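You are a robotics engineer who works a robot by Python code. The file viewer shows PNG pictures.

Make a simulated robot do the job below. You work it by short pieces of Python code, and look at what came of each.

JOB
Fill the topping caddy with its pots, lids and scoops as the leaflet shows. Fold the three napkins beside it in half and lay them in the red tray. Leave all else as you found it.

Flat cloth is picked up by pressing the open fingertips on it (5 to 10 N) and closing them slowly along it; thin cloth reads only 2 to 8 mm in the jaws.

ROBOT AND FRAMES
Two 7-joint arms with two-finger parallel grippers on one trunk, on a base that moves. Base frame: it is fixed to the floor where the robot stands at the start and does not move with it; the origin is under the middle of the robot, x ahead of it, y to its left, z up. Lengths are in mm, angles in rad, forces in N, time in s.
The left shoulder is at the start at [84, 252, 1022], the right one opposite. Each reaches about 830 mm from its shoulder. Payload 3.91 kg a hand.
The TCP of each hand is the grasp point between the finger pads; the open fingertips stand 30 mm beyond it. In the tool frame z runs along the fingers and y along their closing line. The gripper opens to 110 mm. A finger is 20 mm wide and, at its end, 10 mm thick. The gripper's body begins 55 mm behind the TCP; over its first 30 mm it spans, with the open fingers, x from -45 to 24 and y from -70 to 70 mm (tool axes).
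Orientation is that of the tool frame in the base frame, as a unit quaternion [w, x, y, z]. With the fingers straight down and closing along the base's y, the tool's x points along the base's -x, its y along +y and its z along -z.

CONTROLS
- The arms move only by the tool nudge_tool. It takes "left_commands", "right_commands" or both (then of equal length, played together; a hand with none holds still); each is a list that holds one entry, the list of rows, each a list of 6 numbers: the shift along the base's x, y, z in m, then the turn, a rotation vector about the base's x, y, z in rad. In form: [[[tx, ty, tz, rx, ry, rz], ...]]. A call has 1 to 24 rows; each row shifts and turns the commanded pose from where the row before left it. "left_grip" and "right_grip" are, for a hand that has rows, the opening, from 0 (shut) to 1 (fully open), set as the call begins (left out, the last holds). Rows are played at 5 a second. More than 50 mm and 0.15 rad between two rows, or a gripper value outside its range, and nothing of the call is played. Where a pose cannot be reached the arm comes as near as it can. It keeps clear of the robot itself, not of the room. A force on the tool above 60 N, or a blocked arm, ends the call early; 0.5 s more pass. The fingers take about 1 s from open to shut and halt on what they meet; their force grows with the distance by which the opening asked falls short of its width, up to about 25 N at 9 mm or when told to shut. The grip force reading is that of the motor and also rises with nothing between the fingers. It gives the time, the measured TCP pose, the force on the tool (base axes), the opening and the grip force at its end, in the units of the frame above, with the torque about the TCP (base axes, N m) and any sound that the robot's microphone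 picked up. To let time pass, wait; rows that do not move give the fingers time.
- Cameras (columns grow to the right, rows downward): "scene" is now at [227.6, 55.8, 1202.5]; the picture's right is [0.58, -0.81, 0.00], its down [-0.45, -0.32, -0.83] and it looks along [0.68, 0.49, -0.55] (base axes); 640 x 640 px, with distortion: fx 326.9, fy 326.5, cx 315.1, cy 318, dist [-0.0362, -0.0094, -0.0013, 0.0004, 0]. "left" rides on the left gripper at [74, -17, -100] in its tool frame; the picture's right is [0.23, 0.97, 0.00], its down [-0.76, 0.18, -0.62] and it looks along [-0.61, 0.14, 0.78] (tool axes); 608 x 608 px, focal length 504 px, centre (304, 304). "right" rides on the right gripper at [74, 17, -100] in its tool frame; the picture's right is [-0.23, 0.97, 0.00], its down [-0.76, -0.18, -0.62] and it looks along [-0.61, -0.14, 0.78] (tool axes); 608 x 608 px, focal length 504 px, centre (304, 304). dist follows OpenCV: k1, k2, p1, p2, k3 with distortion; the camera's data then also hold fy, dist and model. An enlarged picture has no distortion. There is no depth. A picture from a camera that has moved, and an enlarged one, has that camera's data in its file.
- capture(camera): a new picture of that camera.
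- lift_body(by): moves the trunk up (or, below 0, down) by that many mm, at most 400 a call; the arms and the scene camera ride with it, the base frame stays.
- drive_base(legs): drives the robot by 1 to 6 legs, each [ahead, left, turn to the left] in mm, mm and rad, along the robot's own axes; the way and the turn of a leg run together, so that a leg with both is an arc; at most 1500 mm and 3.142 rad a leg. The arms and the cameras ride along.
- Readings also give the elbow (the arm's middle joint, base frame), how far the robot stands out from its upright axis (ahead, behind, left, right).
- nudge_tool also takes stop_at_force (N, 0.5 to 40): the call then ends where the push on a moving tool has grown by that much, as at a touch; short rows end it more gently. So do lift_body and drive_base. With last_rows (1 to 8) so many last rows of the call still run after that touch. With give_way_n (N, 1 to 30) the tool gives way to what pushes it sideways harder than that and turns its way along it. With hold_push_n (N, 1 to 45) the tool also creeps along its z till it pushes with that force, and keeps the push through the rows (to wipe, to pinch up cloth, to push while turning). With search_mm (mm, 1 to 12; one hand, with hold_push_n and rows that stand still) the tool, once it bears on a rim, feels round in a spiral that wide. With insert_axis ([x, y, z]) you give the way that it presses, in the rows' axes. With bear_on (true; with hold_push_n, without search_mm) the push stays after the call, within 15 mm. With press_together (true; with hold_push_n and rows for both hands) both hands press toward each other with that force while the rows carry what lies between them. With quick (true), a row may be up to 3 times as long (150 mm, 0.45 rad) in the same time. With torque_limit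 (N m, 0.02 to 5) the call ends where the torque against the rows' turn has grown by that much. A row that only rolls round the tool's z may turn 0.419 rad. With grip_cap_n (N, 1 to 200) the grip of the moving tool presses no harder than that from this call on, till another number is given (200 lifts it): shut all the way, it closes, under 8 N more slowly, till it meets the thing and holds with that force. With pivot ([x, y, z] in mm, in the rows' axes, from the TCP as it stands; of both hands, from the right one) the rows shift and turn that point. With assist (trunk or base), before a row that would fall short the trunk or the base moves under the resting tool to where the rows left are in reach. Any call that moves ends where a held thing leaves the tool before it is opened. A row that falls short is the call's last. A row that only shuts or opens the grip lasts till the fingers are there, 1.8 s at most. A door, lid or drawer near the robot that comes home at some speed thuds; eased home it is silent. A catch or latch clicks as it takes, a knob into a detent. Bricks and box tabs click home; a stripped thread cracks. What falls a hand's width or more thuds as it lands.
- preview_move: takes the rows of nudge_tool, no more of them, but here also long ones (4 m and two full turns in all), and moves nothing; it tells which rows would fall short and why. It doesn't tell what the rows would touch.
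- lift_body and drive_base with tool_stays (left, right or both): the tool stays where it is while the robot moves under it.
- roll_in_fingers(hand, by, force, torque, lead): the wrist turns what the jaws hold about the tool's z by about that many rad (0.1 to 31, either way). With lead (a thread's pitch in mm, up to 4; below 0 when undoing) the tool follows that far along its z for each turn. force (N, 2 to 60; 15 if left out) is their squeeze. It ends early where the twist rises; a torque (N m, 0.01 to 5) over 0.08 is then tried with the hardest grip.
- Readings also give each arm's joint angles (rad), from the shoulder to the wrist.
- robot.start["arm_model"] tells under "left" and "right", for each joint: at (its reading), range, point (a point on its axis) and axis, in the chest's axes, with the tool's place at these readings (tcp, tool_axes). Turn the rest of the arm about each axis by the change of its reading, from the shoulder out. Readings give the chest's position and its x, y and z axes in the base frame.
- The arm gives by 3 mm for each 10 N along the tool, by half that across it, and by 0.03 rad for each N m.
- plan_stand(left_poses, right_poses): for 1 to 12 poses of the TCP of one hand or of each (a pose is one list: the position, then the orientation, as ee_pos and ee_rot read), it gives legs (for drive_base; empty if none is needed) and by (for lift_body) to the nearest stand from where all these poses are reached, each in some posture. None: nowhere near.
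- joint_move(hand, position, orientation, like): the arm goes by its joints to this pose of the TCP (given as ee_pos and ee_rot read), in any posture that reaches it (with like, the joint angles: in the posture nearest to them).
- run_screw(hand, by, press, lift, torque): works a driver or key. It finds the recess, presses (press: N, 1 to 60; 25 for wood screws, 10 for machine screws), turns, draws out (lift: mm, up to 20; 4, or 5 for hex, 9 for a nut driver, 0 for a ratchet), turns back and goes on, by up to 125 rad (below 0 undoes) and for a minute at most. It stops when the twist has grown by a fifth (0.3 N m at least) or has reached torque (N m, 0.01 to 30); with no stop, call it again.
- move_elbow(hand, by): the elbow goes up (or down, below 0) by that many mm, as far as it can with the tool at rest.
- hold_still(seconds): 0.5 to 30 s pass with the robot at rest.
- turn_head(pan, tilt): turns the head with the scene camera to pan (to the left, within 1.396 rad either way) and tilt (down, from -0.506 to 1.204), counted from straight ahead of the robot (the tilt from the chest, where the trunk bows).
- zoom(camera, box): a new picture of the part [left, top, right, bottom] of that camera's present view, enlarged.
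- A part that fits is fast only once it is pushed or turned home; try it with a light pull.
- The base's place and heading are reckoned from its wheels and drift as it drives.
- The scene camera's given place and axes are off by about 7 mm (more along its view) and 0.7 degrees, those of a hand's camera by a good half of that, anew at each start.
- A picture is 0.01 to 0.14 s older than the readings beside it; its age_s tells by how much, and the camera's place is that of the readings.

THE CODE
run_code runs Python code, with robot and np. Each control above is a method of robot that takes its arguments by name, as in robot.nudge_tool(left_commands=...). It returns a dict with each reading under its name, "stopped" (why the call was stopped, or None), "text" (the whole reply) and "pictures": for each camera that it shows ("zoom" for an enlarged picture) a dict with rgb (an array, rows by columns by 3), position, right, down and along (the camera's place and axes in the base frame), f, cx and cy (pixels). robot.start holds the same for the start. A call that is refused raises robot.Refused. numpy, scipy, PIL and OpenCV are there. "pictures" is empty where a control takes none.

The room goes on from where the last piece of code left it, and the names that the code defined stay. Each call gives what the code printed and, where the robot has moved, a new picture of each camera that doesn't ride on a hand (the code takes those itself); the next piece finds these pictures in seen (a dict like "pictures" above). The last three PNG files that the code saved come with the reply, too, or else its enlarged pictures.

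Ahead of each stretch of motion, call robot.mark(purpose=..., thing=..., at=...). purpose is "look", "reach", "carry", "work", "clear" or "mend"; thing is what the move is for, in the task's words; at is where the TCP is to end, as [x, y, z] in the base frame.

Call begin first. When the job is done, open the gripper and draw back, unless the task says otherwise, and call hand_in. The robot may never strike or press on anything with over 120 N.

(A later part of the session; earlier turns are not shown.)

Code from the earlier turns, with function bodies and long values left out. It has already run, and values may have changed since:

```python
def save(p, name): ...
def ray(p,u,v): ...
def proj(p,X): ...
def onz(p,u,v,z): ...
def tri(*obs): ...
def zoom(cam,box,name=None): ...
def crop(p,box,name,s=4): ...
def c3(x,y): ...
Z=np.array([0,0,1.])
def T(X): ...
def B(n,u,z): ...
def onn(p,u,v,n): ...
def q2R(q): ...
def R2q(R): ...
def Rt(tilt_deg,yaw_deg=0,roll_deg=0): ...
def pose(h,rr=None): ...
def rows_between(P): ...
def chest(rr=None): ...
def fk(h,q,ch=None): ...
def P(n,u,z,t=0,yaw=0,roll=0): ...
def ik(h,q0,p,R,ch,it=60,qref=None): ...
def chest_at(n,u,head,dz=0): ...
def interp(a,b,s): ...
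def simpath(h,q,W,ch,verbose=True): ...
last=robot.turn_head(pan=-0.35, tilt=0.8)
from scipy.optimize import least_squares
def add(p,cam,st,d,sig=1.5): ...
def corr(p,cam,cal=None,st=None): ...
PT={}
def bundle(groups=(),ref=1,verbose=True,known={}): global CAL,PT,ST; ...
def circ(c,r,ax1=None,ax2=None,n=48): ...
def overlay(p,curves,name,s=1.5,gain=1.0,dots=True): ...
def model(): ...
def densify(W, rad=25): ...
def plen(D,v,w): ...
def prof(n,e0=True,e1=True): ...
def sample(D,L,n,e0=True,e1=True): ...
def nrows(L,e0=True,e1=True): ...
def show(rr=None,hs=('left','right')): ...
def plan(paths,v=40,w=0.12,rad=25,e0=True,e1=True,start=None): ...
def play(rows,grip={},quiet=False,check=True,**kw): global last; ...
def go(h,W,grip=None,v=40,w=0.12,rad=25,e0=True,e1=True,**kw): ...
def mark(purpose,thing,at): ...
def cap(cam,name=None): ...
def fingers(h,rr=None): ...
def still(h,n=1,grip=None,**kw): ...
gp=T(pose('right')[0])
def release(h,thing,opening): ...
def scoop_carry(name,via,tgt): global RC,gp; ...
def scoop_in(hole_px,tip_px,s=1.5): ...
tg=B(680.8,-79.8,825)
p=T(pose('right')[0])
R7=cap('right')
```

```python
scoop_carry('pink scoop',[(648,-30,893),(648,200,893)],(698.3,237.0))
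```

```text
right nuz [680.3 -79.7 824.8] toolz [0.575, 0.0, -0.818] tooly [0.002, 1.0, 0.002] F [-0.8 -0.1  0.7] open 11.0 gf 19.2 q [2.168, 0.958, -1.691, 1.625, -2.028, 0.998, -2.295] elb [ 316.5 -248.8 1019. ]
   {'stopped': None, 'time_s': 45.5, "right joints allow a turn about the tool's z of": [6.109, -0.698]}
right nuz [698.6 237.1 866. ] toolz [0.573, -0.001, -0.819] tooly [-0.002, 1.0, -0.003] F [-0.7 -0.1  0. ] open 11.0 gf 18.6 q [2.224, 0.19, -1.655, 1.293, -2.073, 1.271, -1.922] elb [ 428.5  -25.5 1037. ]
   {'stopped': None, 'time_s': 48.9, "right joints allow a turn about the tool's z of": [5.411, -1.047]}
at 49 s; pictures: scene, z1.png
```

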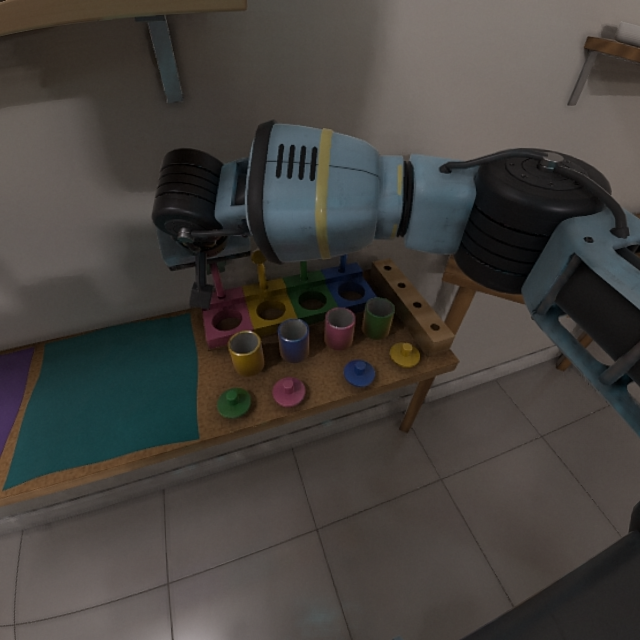

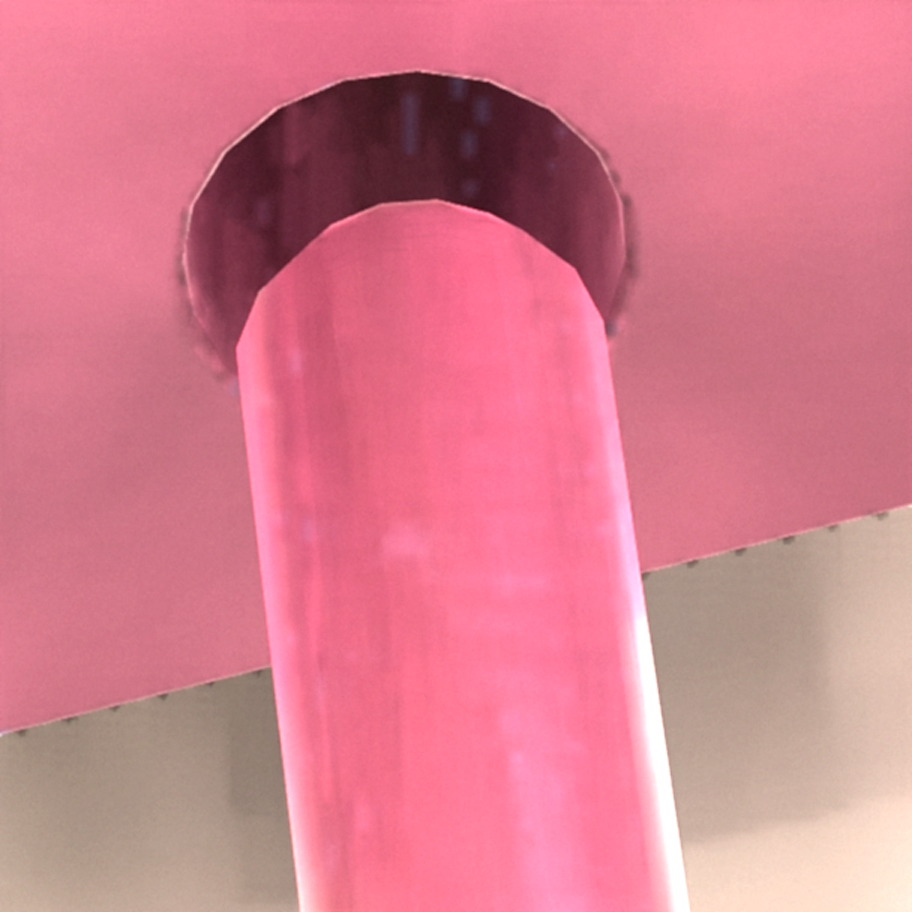

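```python
scoop_in((406,250),(423,344))
```

```text
hole [706.6 236.9 786. ] tip [705.1 237.2 791.5]
right nuz [699.6 236.9 827.9] toolz [0.572, 0.001, -0.82] tooly [-0.003, 1.0, -0.001] F [-0.5 -0.4  0.5] open 11.0 gf 19.1 q [2.166, 0.185, -1.686, 1.281, -2.122, 1.22, -1.895] elb [ 429.1  -23.7 1017. ]
   {'stopped': "stopped in row 6 (right hand): the force on the tool changed by as much as was asked; the commanded pose now lies on the row's line, as far along as the tool got", 'time_s': 51.5, "right joints allow a turn about the tool's z of": [5.411, -1.222], 'stopped in row 6 (right hand)': "the force on the tool changed by as much as was asked; the commanded pose now lies on the row's line, as far along as the tool got"}
at 51 s; pictures: scene, z1.png
```

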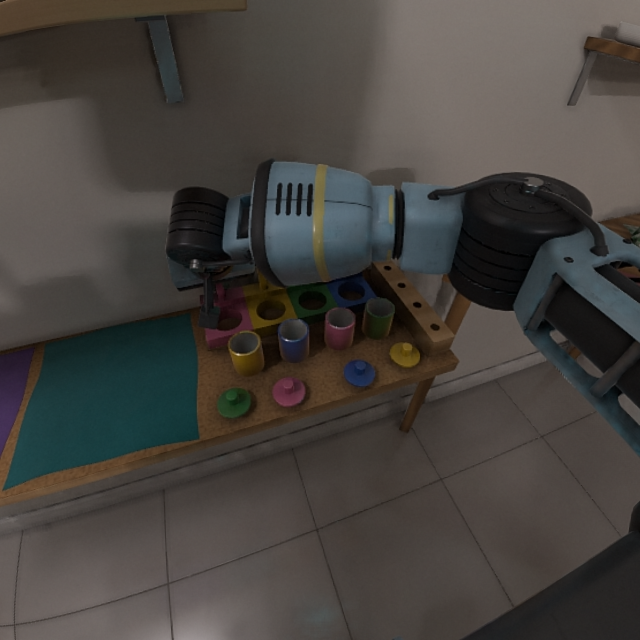

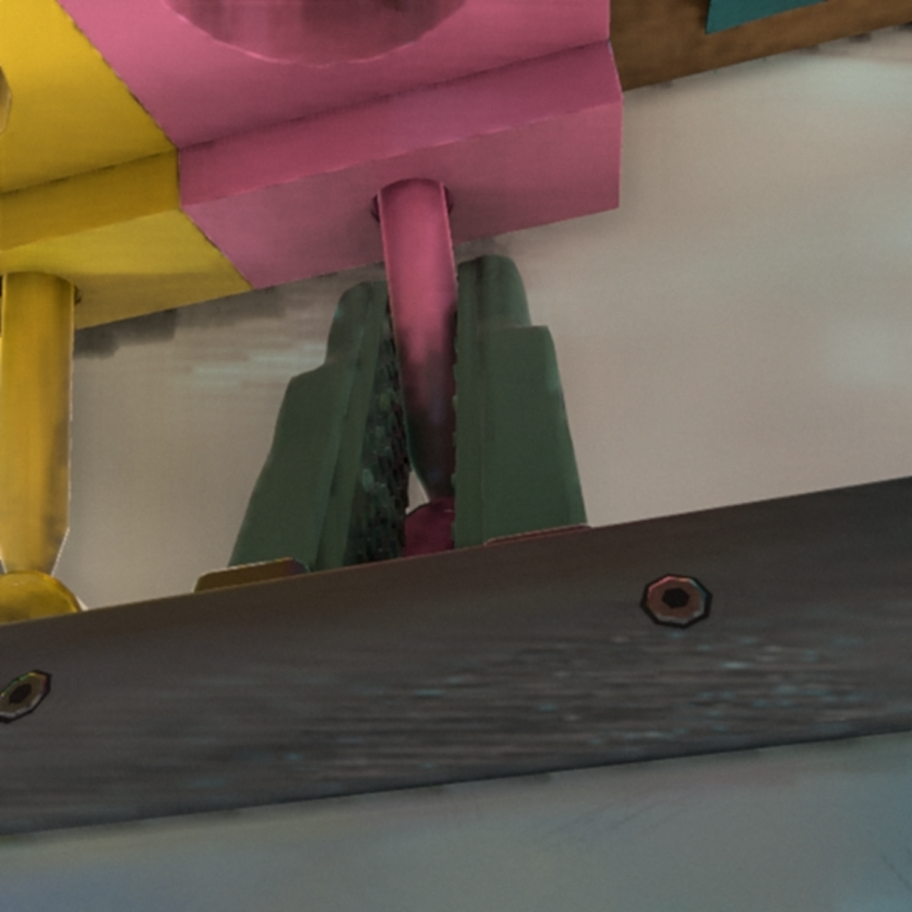

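```python
release('right','pink scoop',58)
POT={c:T(PT['P'+c]) for c in 'pygb'}; HOLE={c:T(PT['H'+c]) for c in 'pygb'}
pp=POT['y']; tg=B(pp[0]-7.3,pp[1]-1.5,810)
mark('reach','yellow pot',tg)
p=T(pose('right')[0])
go('right',[(B(650,p[1],858),Rt(32)),(B(pp[0]-7.3,pp[1]-1.5,866),Rt(20)),(B(pp[0]-7.3,pp[1]-1.5,842),Rt(20))],rad=[25,20],v=35)
def potview(c):
    global RC
    RC=cap('right')
    overlay(corr(RC,'right'),[circ(PT['P'+k],24) for k in 'pygb']+[circ(PT['H'+k],26) for k in 'pygb']+fingers('right'),'z1.png',gain=1.4)
potview('y')
```

```text
right nuz [568.8 219.4 841.8] toolz [0.344, 0.003, -0.939] tooly [0.001, 1.0, 0.003] F [-0.8 -0.7  0.1] open 58.0 gf 0.1 q [2.203, 0.349, -1.616, 1.728, -1.895, 1.473, -1.721] elb [ 420.4  -78.1 1031.1]
   {'stopped': None, 'time_s': 54.7, "right joints allow a turn about the tool's z of": [5.061, -1.222]}
at 55 s; pictures: scene, z1.png
```

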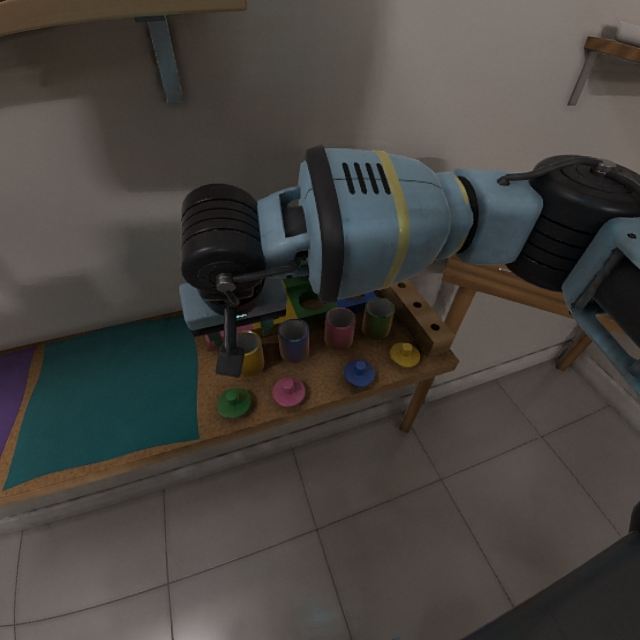

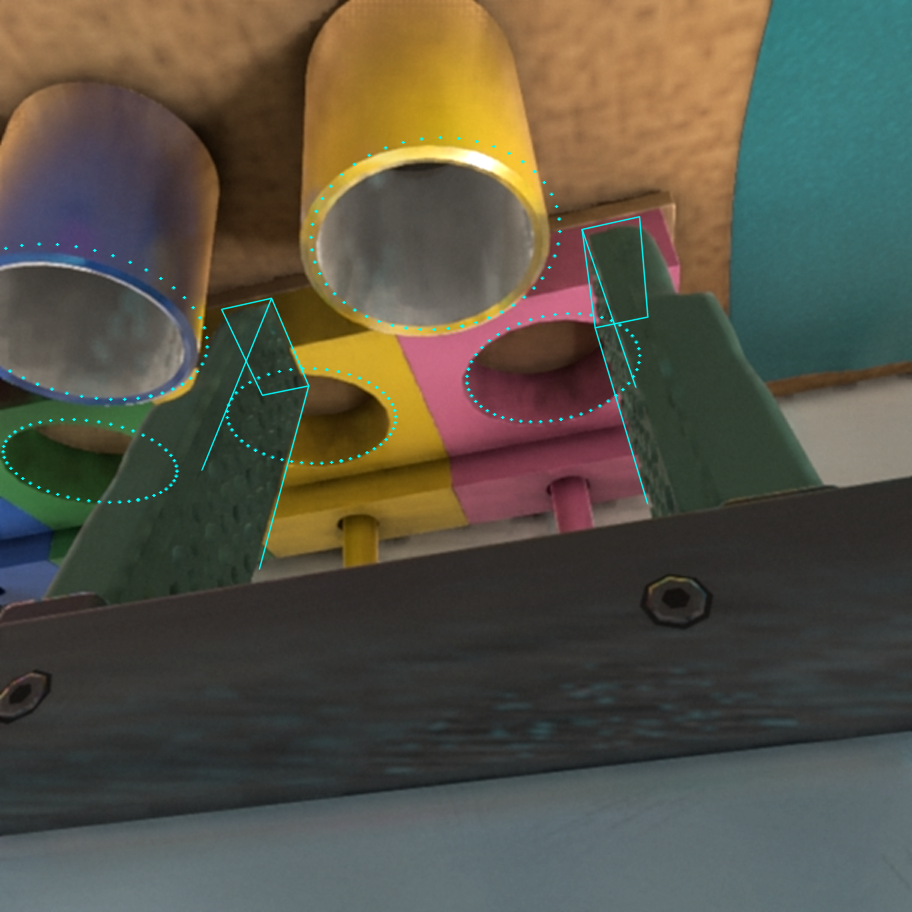

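```python
def fitcirc(p,ext,z,r0,s=1.5,fixr=False):
    # ext = left,right,top,bottom (None allowed) in the overlay picture
    l,r_,t,b=ext
    c0=T(onz(p,(l+r_)/2/s,((t if t is not None else b-100)+(b if b is not None else t+100))/2/s,z))
    def f(x):
        uv=proj(p,circ(B(x[0],x[1],z),r0 if fixr else x[2],n=180))*s
        m=[uv[:,0].min(),uv[:,0].max(),uv[:,1].min(),uv[:,1].max()]
        return [a-e for a,e in zip(m,ext) if e is not None]+[(x[2]-r0)*0.01]
    sol=least_squares(f,[c0[0],c0[1],r0]); print('circle',sol.x.round(2).tolist(),'res',sol.fun.round(1))
    return sol.x
c=fitcirc(corr(RC,'right'),(301,550,145,336),800,24)
def pot_pick(name,c,tgt,via=()):
    global gp,RC,off
    tg=B(c[0]-7.3,c[1],810); mark('reach',name,tg)
    go('right',[(tg+12*Z,Rt(20)),(tg,Rt(20))],v=15,rad=5,quiet=True)
    still('right',1,0,grip_cap_n=12)
    gp=T(pose('right')[0]); off=np.array([c[0]-gp[0],0])
    assert 43<last['right_opening']<50
    t=(tgt[0]-off[0],tgt[1])
    mark('carry',name,B(t[0],t[1],814))
    go('right',[(B(gp[0]+2,gp[1],852),Rt(20))]+[(B(*v),Rt(20)) for v in via]+[(B(t[0],t[1],856),Rt(20)),(B(t[0],t[1],844),Rt(20))],rad=[12]+[20]*len(via)+[8],v=30)
    RC=cap('right'); p=T(pose('right')[0])
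    overlay(corr(RC,'right'),[circ(PT['H'+k],26) for k in 'pygb']+[circ(B(p[0]+off[0],p[1],p[2]-gp[2]+745.5),23.7),circ(B(p[0]+off[0],p[1],p[2]-gp[2]+800),23.7)],'z1.png',gain=1.4)
pot_pick('yellow pot',c,(659.3,161.3),via=[(650,c[1]-5,854)])
```

```text
circle [576.83, 219.29, 24.21] res [-0.2  0.2  0.2 -0.3  0. ]
right nuz [569.9 219.8 809.7] toolz [0.338, -0.004, -0.941] tooly [-0.0, 1.0, -0.004] F [-0.1 -0.2  0. ] open 47.0 gf 11.9 q [2.154, 0.34, -1.649, 1.71, -1.943, 1.438, -1.716] elb [ 421.3  -75.3 1015. ]
   {'stopped': None, 'time_s': 57.3, "right joints allow a turn about the tool's z of": [5.236, -1.222]}
right nuz [651.7 160.7 844.3] toolz [0.344, -0.001, -0.939] tooly [0.001, 1.0, -0.0] F [-0.4 -0.4 -0.5] open 47.0 gf 12.4 q [2.189, 0.405, -1.595, 1.468, -1.868, 1.393, -2.03] elb [ 415.3  -96.6 1026.8]
   {'stopped': None, 'time_s': 59.3, "right joints allow a turn about the tool's z of": [5.585, -0.873]}
at 59 s; pictures: scene, z1.png
```

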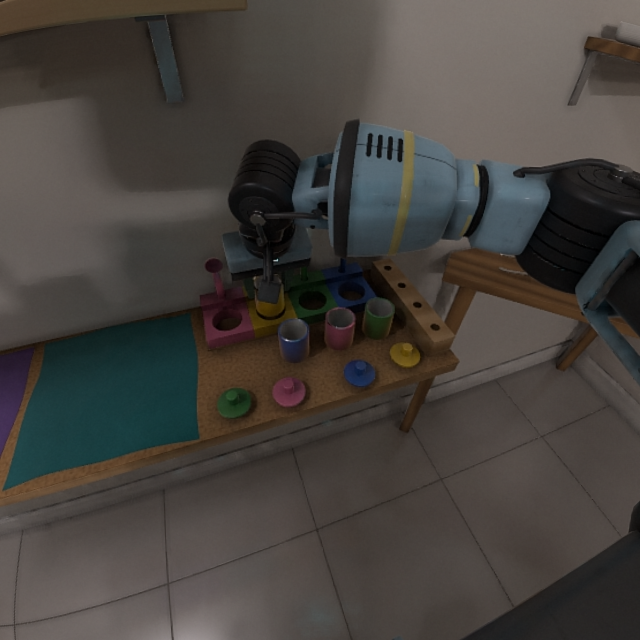

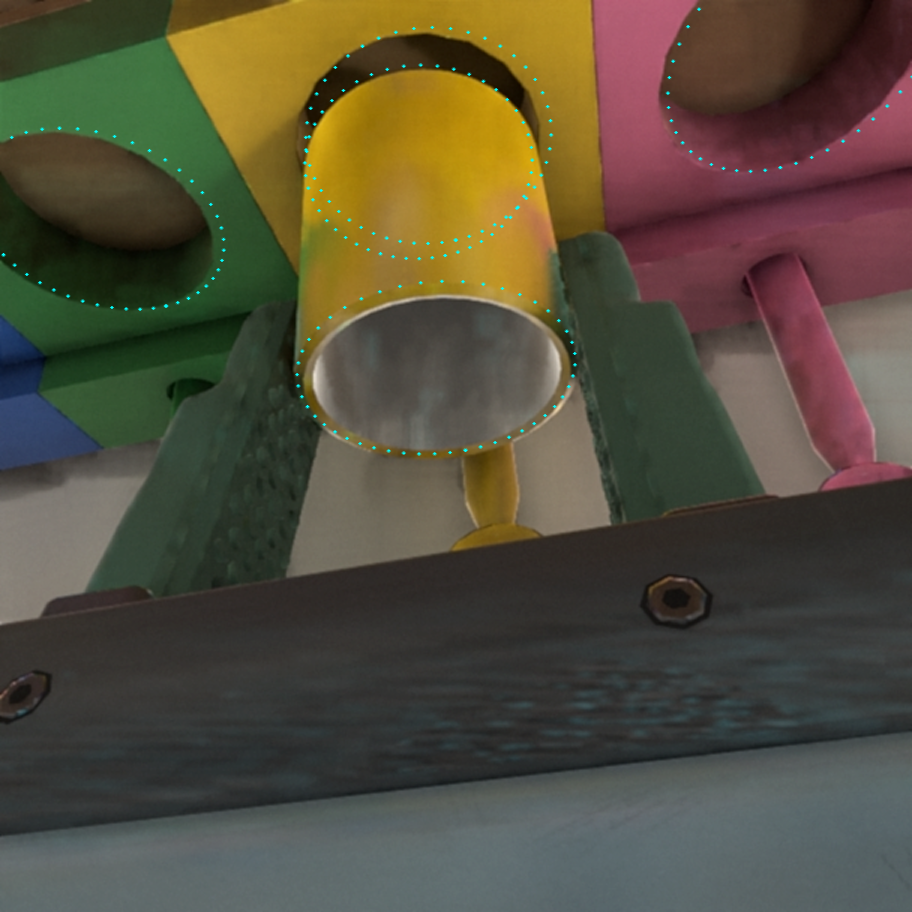

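```python
def pot_in(hole_ext,bot_top):
    c=corr(RC,'right'); p=T(pose('right')[0])
    h=fitcirc(c,hole_ext,773.3,25.7,fixr=True)
    zb=p[2]-gp[2]+745.5
    ns=np.linspace(p[0],p[0]+15,61); tops=[(proj(c,circ(B(n_,p[1],zb),23.8,n=180))*1.5)[:,1].min() for n_ in ns]
    nb=np.interp(bot_top,tops,ns); d=np.array([h[0]-nb,h[1]-p[1]]); print('bottom n',nb,'d',d)
    assert np.abs(d).max()<5
    rows=[list(map(float,B(d[0],d[1],-2.0)/1000))+[0,0,0]]+[[0,0,-0.008,0,0,0]]*4
    play({'right':rows},stop_at_force=5)
    overlay(cap('right'),[],'z1.png',gain=1.4)
pot_in((297,540,33,None),69)
```

```text
circle [658.66, 161.08, 25.7] res [ 0.7 -0.7 -0.2  0. ]
bottom n 659.5598847831334 d [-0.9  0.4]
right nuz [651.3 161.2 817.2] toolz [0.344, -0.001, -0.939] tooly [0.001, 1.0, -0.0] F [-0.6 -0.7  0.5] open 47.0 gf 12.3 q [2.147, 0.405, -1.616, 1.468, -1.904, 1.354, -2.016] elb [ 415.4  -95.5 1014.1]
   {'stopped': "stopped in row 5 (right hand): the force on the tool changed by as much as was asked; the commanded pose now lies on the row's line, as far along as the tool got", 'time_s': 61.4, "right joints allow a turn about the tool's z of": [5.585, -1.047], 'stopped in row 5 (right hand)': "the force on the tool changed by as much as was asked; the commanded pose now lies on the row's line, as far along as the tool got"}
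at 61 s; pictures: scene, z1.png
```

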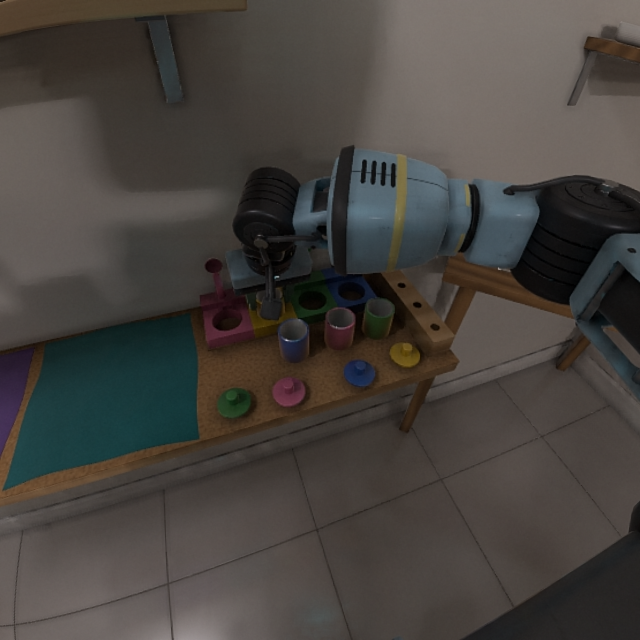

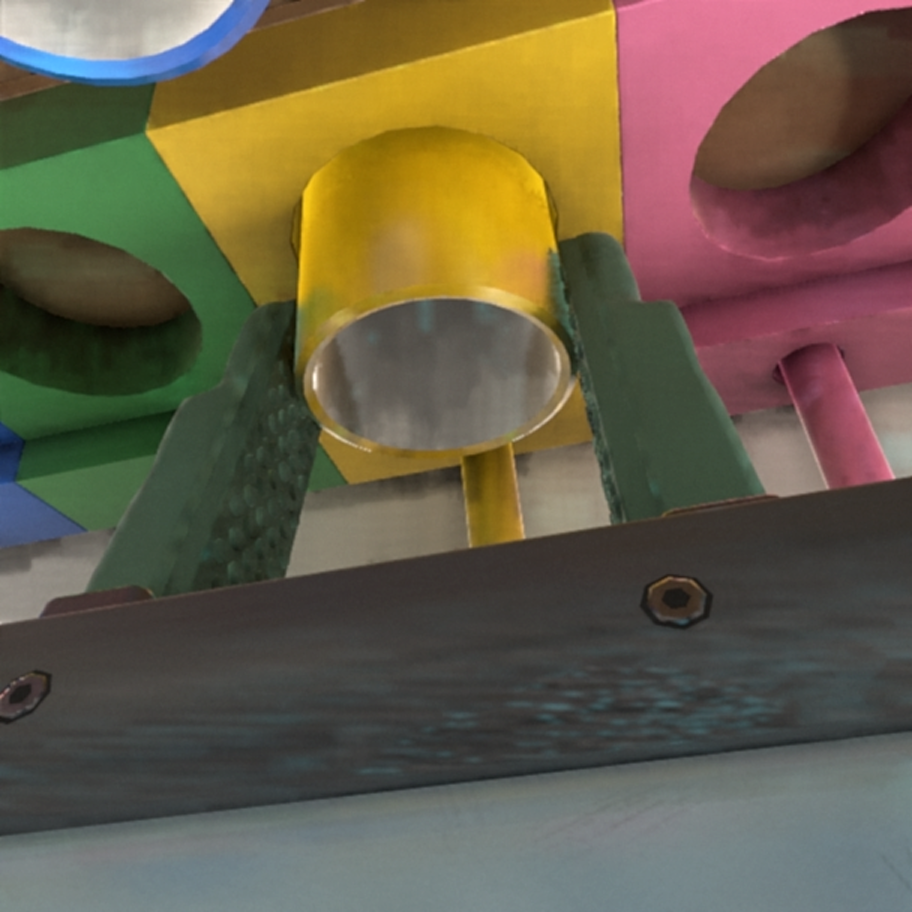

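```python
def next_pot(prev,name,c,du,op=58):
    release('right',prev,op)
    pp=POT[c]; t=(pp[0]+0.8-7.3,pp[1]+du); mark('reach',name,B(t[0],t[1],810))
    p=T(pose('right')[0])
    go('right',[(B(p[0]-4,p[1],856),Rt(20)),(B(t[0],t[1],860),Rt(20)),(B(t[0],t[1],842),Rt(20))],rad=[12,12],v=35)
    potview(c)
next_pot('yellow pot','blue pot','b',-2)
```

```text
right nuz [570.7 143.  841.8] toolz [0.344, -0.001, -0.939] tooly [0.001, 1.0, -0.0] F [ 0.  -0.3 -0.2] open 58.0 gf 0.0 q [2.185, 0.565, -1.595, 1.854, -1.906, 1.463, -1.813] elb [ 395.7 -145.  1026. ]
   {'stopped': None, 'time_s': 63.5, "right joints allow a turn about the tool's z of": [5.061, -1.222]}
at 64 s; pictures: scene, z1.png
```

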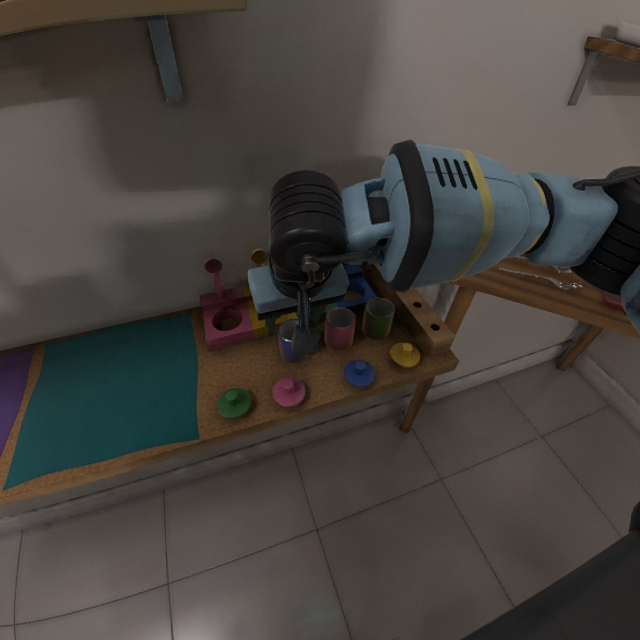

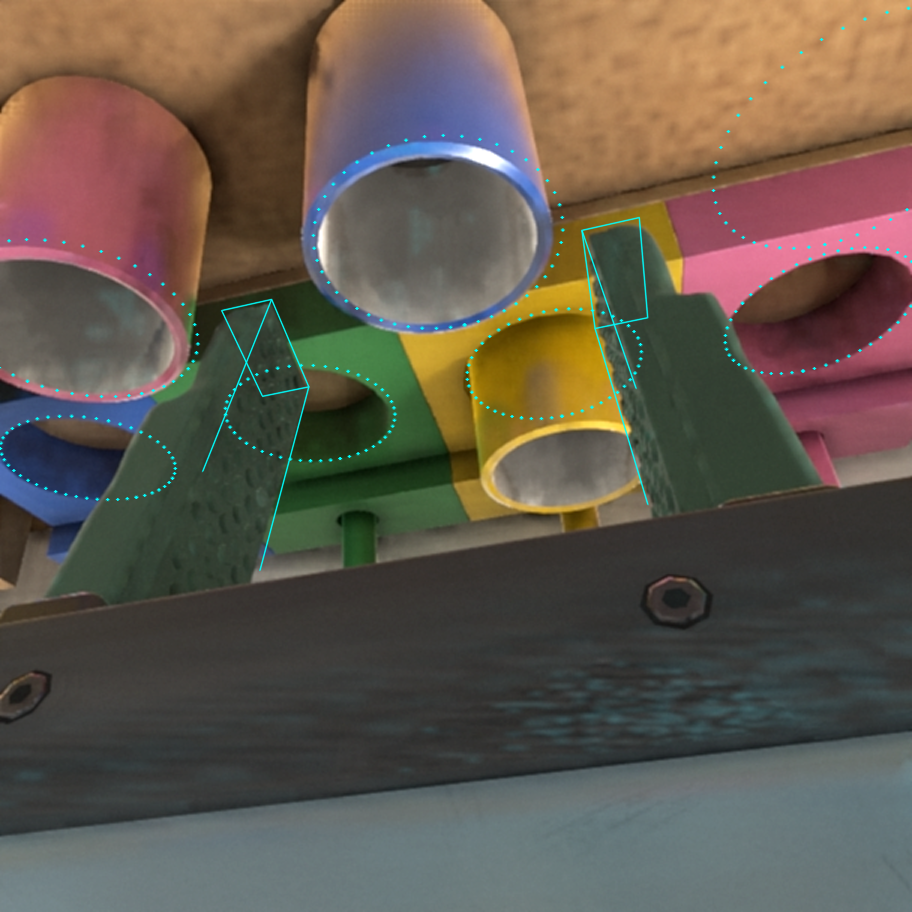

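```python
c=fitcirc(corr(RC,'right'),(302,552,140,334),800,24)
def pot_pick(name,c,tgt,zc=882):
    global gp,RC,off
    tg=B(c[0]-7.3,c[1],810); mark('reach',name,tg)
    go('right',[(tg+14*Z,Rt(20)),(tg,Rt(20))],v=15,rad=5,quiet=True)
    still('right',1,0,grip_cap_n=12)
    gp=T(pose('right')[0]); off=np.array([c[0]-gp[0],0])
    assert 43<last['right_opening']<50
    t=(tgt[0]-off[0],tgt[1])
    mark('carry',name,B(t[0],t[1],817))
    go('right',[(B(gp[0],gp[1],zc),Rt(20)),(B(t[0],t[1],zc),Rt(20)),(B(t[0],t[1],844),Rt(20))],rad=[18,15],v=35)
    RC=cap('right'); p=T(pose('right')[0])
    overlay(corr(RC,'right'),[circ(PT['H'+k],26) for k in 'pygb']+[circ(B(p[0]+off[0],p[1],p[2]-gp[2]+745.5),23.7),circ(B(p[0]+off[0],p[1],p[2]-gp[2]+800),23.7)],'z1.png',gain=1.4)
pot_pick('blue pot',c,(658.3,8.8))
```

```text
circle [577.75, 143.24, 24.24] res [-0.5  0.5  0.6 -0.8  0. ]
right nuz [570.5 143.4 810.2] toolz [0.339, 0.004, -0.941] tooly [-0.002, 1.0, 0.004] F [-0.3 -0.6  0.3] open 47.6 gf 12.3 q [2.131, 0.562, -1.623, 1.843, -1.96, 1.421, -1.803] elb [ 396.1 -144.1 1009. ]
   {'stopped': None, 'time_s': 66.0, "right joints allow a turn about the tool's z of": [5.236, -1.222]}
right nuz [651.    8.7 843.6] toolz [0.345, -0.0, -0.938] tooly [-0.003, 1.0, -0.001] F [-0.1 -0.4 -0.7] open 47.6 gf 12.1 q [2.162, 0.764, -1.562, 1.599, -1.848, 1.344, -2.262] elb [ 360.5 -201.7 1021. ]
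   {'stopped': None, 'time_s': 68.4, "right joints allow a turn about the tool's z of": [5.411, -0.698]}
at 68 s; pictures: scene, z1.png
```

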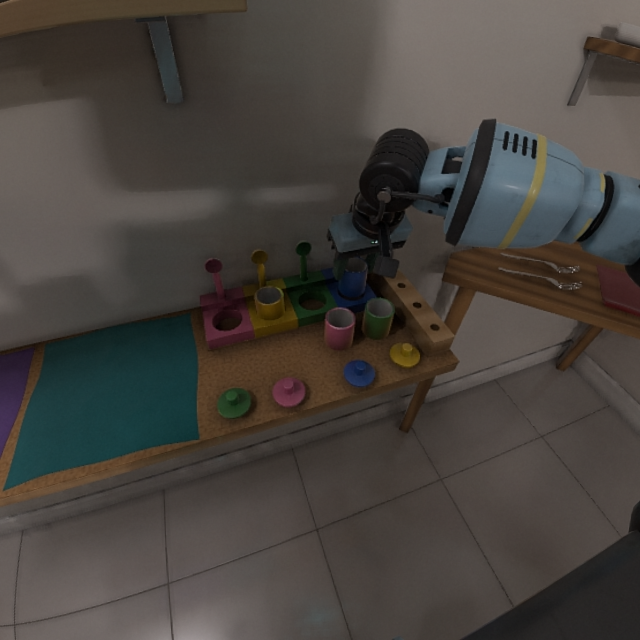

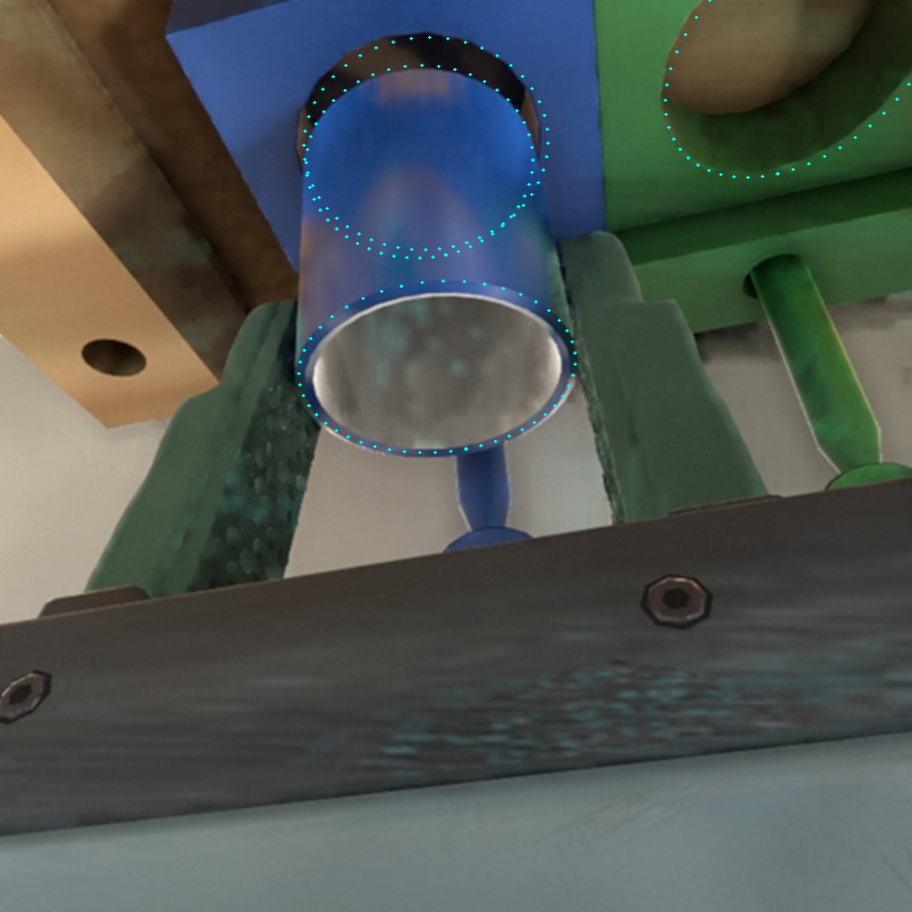

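```python
pot_in((297,541,33,None),68)
assert T(pose('right')[0])[2]<821
next_pot('blue pot','green pot','g',-1.0,op=57)
```

```text
circle [657.38, 9.17, 25.7] res [ 0.6 -0.7 -0.2  0. ]
bottom n 658.7807772774755 d [-1.4  0.4]
right nuz [649.6   9.  817.3] toolz [0.348, -0.001, -0.938] tooly [-0.003, 1.0, -0.002] F [-0.2 -0.7  0.5] open 47.6 gf 12.1 q [2.117, 0.766, -1.574, 1.602, -1.887, 1.304, -2.246] elb [ 359.1 -202.3 1009. ]
   {'stopped': "stopped in row 5 (right hand): the force on the tool changed by as much as was asked; the commanded pose now lies on the row's line, as far along as the tool got", 'time_s': 70.5, "right joints allow a turn about the tool's z of": [5.76, -0.698], 'stopped in row 5 (right hand)': "the force on the tool changed by as much as was asked; the commanded pose now lies on the row's line, as far along as the tool got"}
right nuz [571.5  -3.4 841.8] toolz [0.338, 0.002, -0.941] tooly [-0.001, 1.0, 0.002] F [-0.4 -0.4 -0.1] open 57.4 gf 0.0 q [2.14, 0.951, -1.541, 1.943, -1.88, 1.398, -2.11] elb [ 318.  -246.9 1018.2]
   {'stopped': None, 'time_s': 72.7, "right joints allow a turn about the tool's z of": [5.236, -0.873]}
at 73 s; pictures: scene, z1.png
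```

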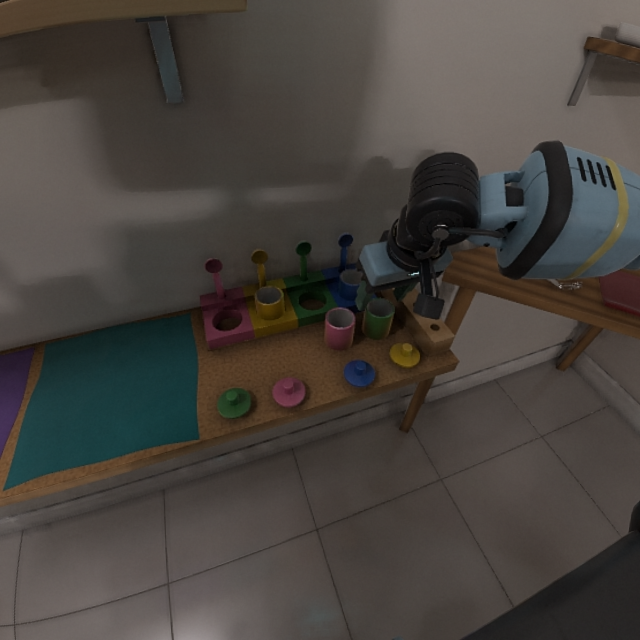

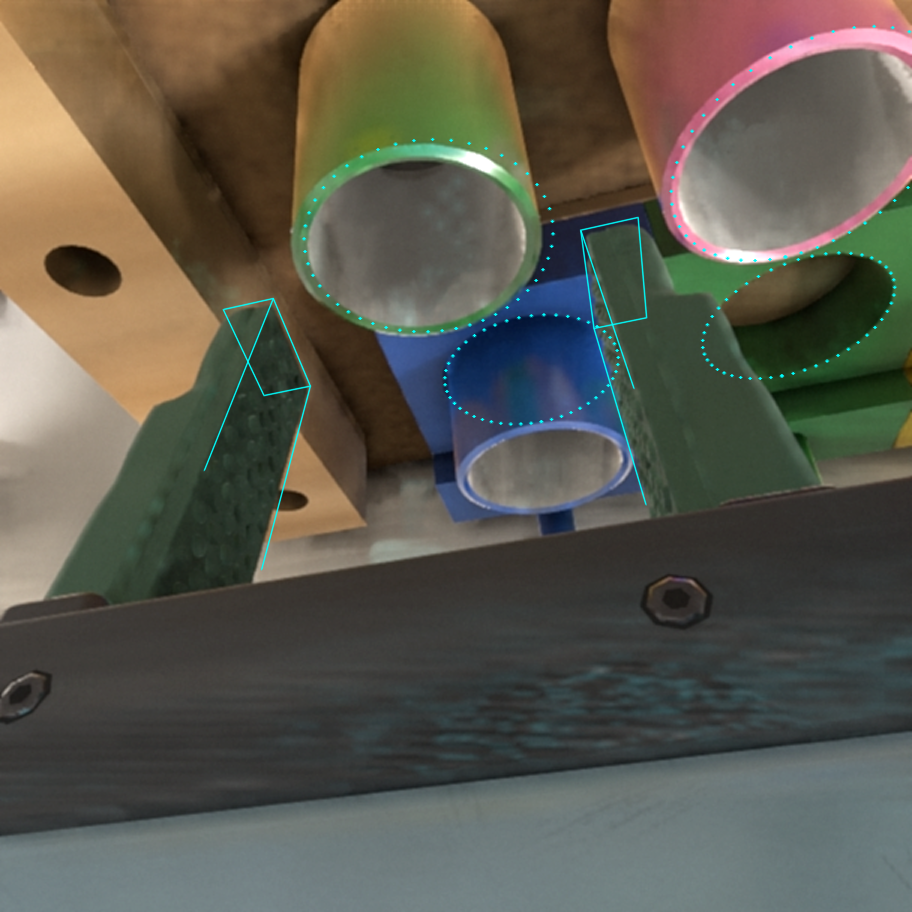

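```python
c=fitcirc(corr(RC,'right'),(292,541,143,336),800,24)
pot_pick('green pot',c,(657.5,85.2))
```

```text
circle [578.38, -5.14, 24.14] res [-0.4  0.4  0.5 -0.6  0. ]
right nuz [571.   -5.7 810.5] toolz [0.338, -0.0, -0.941] tooly [0.003, 1.0, 0.001] F [ 0.1 -0.7 -0.5] open 47.6 gf 12.6 q [2.101, 0.953, -1.59, 1.937, -1.934, 1.335, -2.089] elb [ 316.7 -247.7 1008. ]
   {'stopped': None, 'time_s': 75.3, "right joints allow a turn about the tool's z of": [5.236, -0.873]}
right nuz [650.6  85.5 843.7] toolz [0.343, -0.002, -0.939] tooly [-0.002, 1.0, -0.003] F [-0.3 -0.6 -0.7] open 47.6 gf 11.8 q [2.164, 0.593, -1.564, 1.564, -1.874, 1.386, -2.129] elb [ 391.1 -154.2 1022.2]
   {'stopped': None, 'time_s': 77.5, "right joints allow a turn about the tool's z of": [5.76, -0.873]}
at 78 s; pictures: scene, z1.png
```

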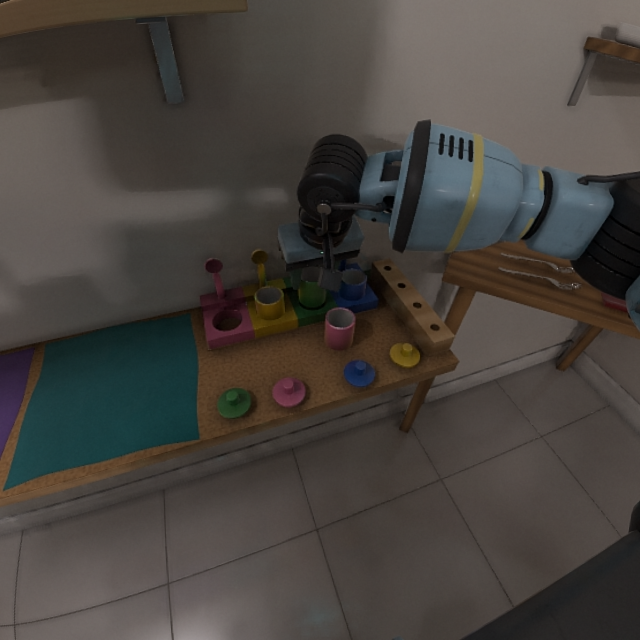

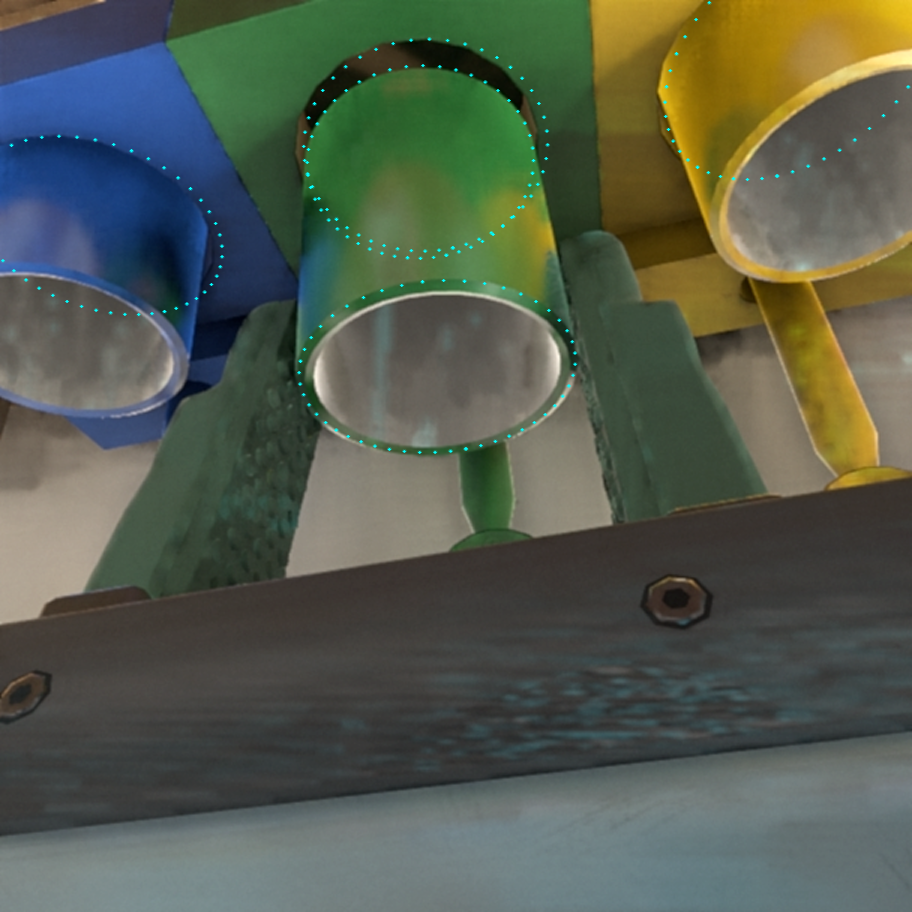

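```python
pot_in((295,538,40,None),68)
assert T(pose('right')[0])[2]<821
next_pot('green pot','pink pot','p',-2.2,op=57)
```

```text
circle [658.07, 84.94, 25.7] res [ 0.9 -0.9 -0.2  0. ]
bottom n 658.5250672875029 d [-0.5 -0.5]
right nuz [650.2  85.6 818.1] toolz [0.343, -0.002, -0.939] tooly [-0.002, 1.0, -0.003] F [-0.3 -0.3  0.3] open 47.6 gf 11.8 q [2.122, 0.593, -1.58, 1.564, -1.913, 1.347, -2.117] elb [ 391.1 -154.2 1009. ]
   {'stopped': "stopped in row 5 (right hand): the force on the tool changed by as much as was asked; the commanded pose now lies on the row's line, as far along as the tool got", 'time_s': 79.6, "right joints allow a turn about the tool's z of": [5.76, -0.873], 'stopped in row 5 (right hand)': "the force on the tool changed by as much as was asked; the commanded pose now lies on the row's line, as far along as the tool got"}
right nuz [570.4  65.  841.7] toolz [0.34, -0.001, -0.941] tooly [0.005, 1.0, 0.001] F [-0.1 -0.2  0.1] open 57.4 gf 0.0 q [2.149, 0.778, -1.55, 1.929, -1.906, 1.447, -1.95] elb [ 357.3 -205.9 1018.1]
   {'stopped': None, 'time_s': 81.7, "right joints allow a turn about the tool's z of": [5.236, -1.047]}
at 82 s; pictures: scene, z1.png
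```

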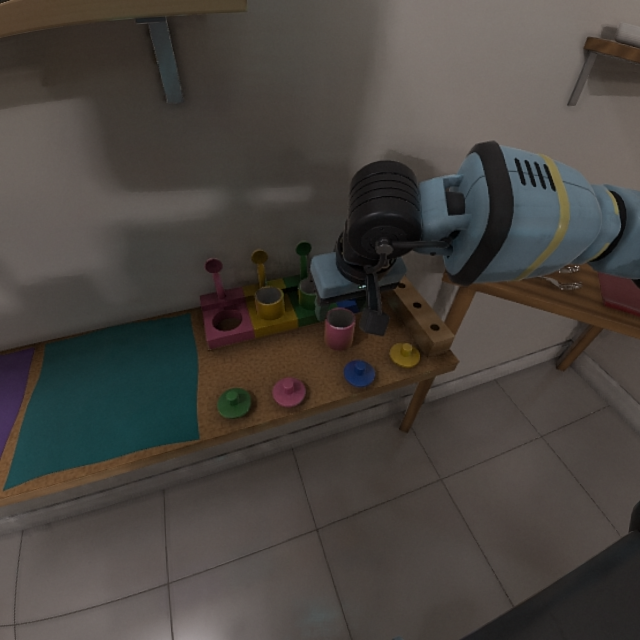

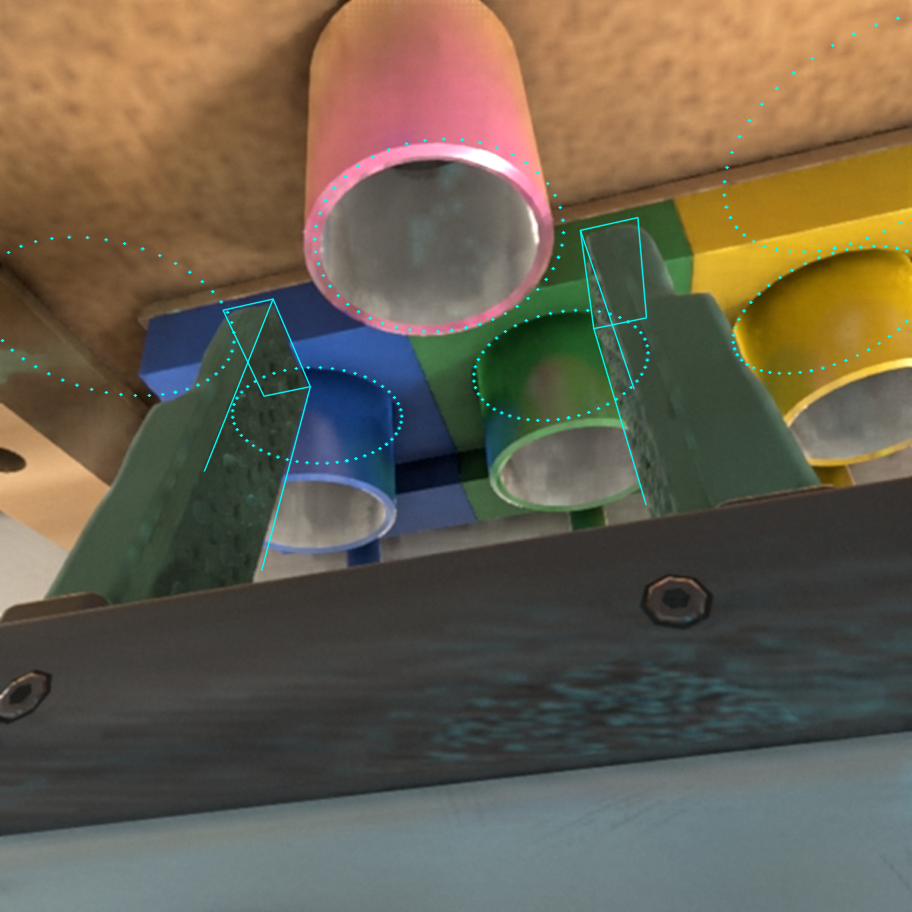

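```python
c=fitcirc(corr(RC,'right'),(304,554,142,336),800,24)
pot_pick('pink pot',c,(658.6,237.0))
```

```text
circle [577.73, 65.52, 24.26] res [-0.5  0.5  0.5 -0.7  0. ]
right nuz [570.8  65.  810.5] toolz [0.345, -0.0, -0.938] tooly [-0.003, 1.0, -0.001] F [ 0.  -0.3 -0.2] open 47.6 gf 12.3 q [2.093, 0.777, -1.578, 1.925, -1.974, 1.398, -1.943] elb [ 357.4 -205.  1003. ]
   {'stopped': None, 'time_s': 84.3, "right joints allow a turn about the tool's z of": [5.411, -1.047]}
right nuz [652.1 237.4 843.6] toolz [0.34, 0.0, -0.94] tooly [-0.003, 1.0, -0.001] F [-0.3 -0.4 -0.7] open 47.6 gf 12.1 q [2.154, 0.195, -1.553, 1.306, -1.906, 1.433, -1.997] elb [ 428.   -27.4 1020.1]
   {'stopped': None, 'time_s': 87.0, "right joints allow a turn about the tool's z of": [5.411, -1.047]}
at 87 s; pictures: scene, z1.png
```

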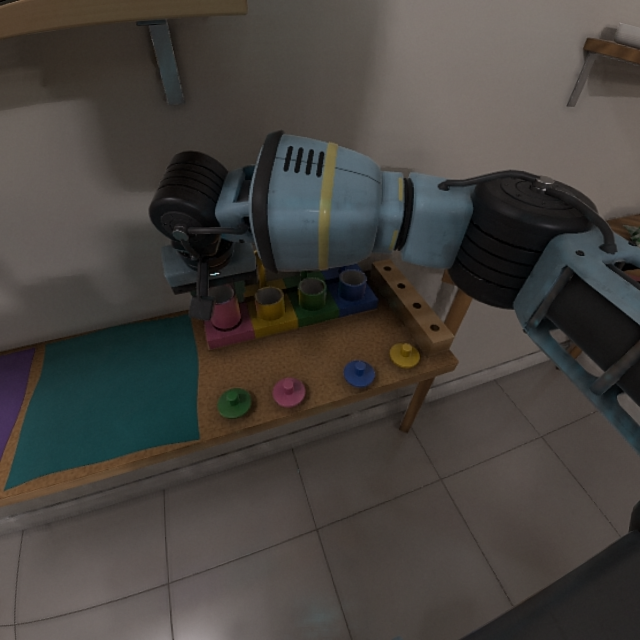

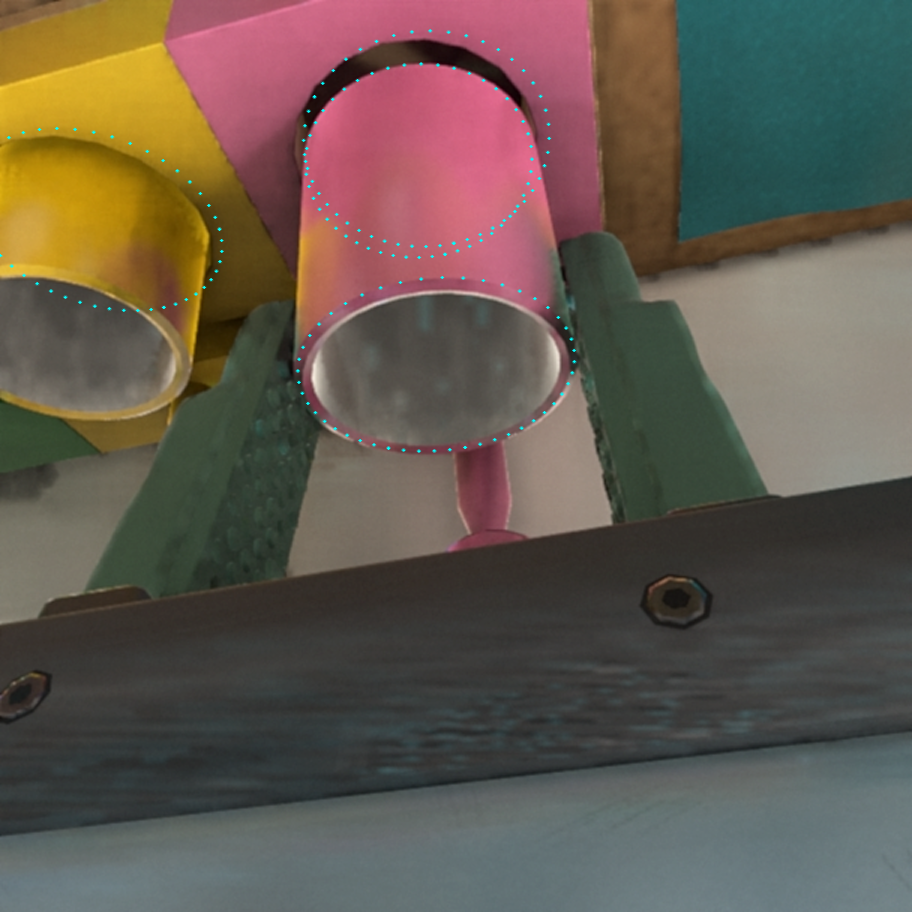

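```python
pot_in((294,537,40,None),64)
assert T(pose('right')[0])[2]<821
release('right','pink pot',57)
KN_={c:T(PT['K'+c]) for c in 'pygb'}; LT=6
k=KN_['g']; t=(k[0]+0.8-2.3,k[1]-2.2); mark('reach','green lid',B(t[0],t[1],789))
p=T(pose('right')[0])
go('right',[(B(p[0]-4,p[1],858),Rt(20)),(B(t[0]+10,t[1],850),Rt(LT)),(B(t[0],t[1],815),Rt(LT))],rad=[12,25],v=35)
def lidview(c):
    global RC
    RC=cap('right')
    overlay(corr(RC,'right'),[circ(PT['K'+c],7.7,n=24),circ(PT['K'+c]-19*Z,24)]+fingers('right'),'z1.png',gain=1.4)
lidview('g'); zoom('scene',[190,230,430,420],'z2.png');
```

```text
circle [659.47, 236.91, 25.7] res [ 0.9 -1.  -0.2  0. ]
bottom n 659.1997923070508 d [ 0.3 -0.5]
right nuz [651.6 237.3 817.7] toolz [0.342, 0.0, -0.94] tooly [-0.003, 1.0, -0.001] F [-0.7 -0.3  0.5] open 47.6 gf 12.7 q [2.117, 0.197, -1.576, 1.306, -1.936, 1.395, -1.984] elb [ 428.2  -27.3 1006.9]
   {'stopped': "stopped in row 5 (right hand): the force on the tool changed by as much as was asked; the commanded pose now lies on the row's line, as far along as the tool got", 'time_s': 89.1, "right joints allow a turn about the tool's z of": [5.411, -1.047], 'stopped in row 5 (right hand)': "the force on the tool changed by as much as was asked; the commanded pose now lies on the row's line, as far along as the tool got"}
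right nuz [508.9 252.8 814.9] toolz [0.108, -0.005, -0.994] tooly [0.005, 1.0, -0.004] F [ 0.1 -0.4 -0.2] open 57.4 gf 0.0 q [2.087, 0.26, -1.534, 1.705, -1.758, 1.588, -1.679] elb [424.6 -48.4 998. ]
   {'stopped': None, 'time_s': 91.6, "right joints allow a turn about the tool's z of": [4.712, -1.222]}
at 92 s; pictures: scene, z1.png, z2.png
```

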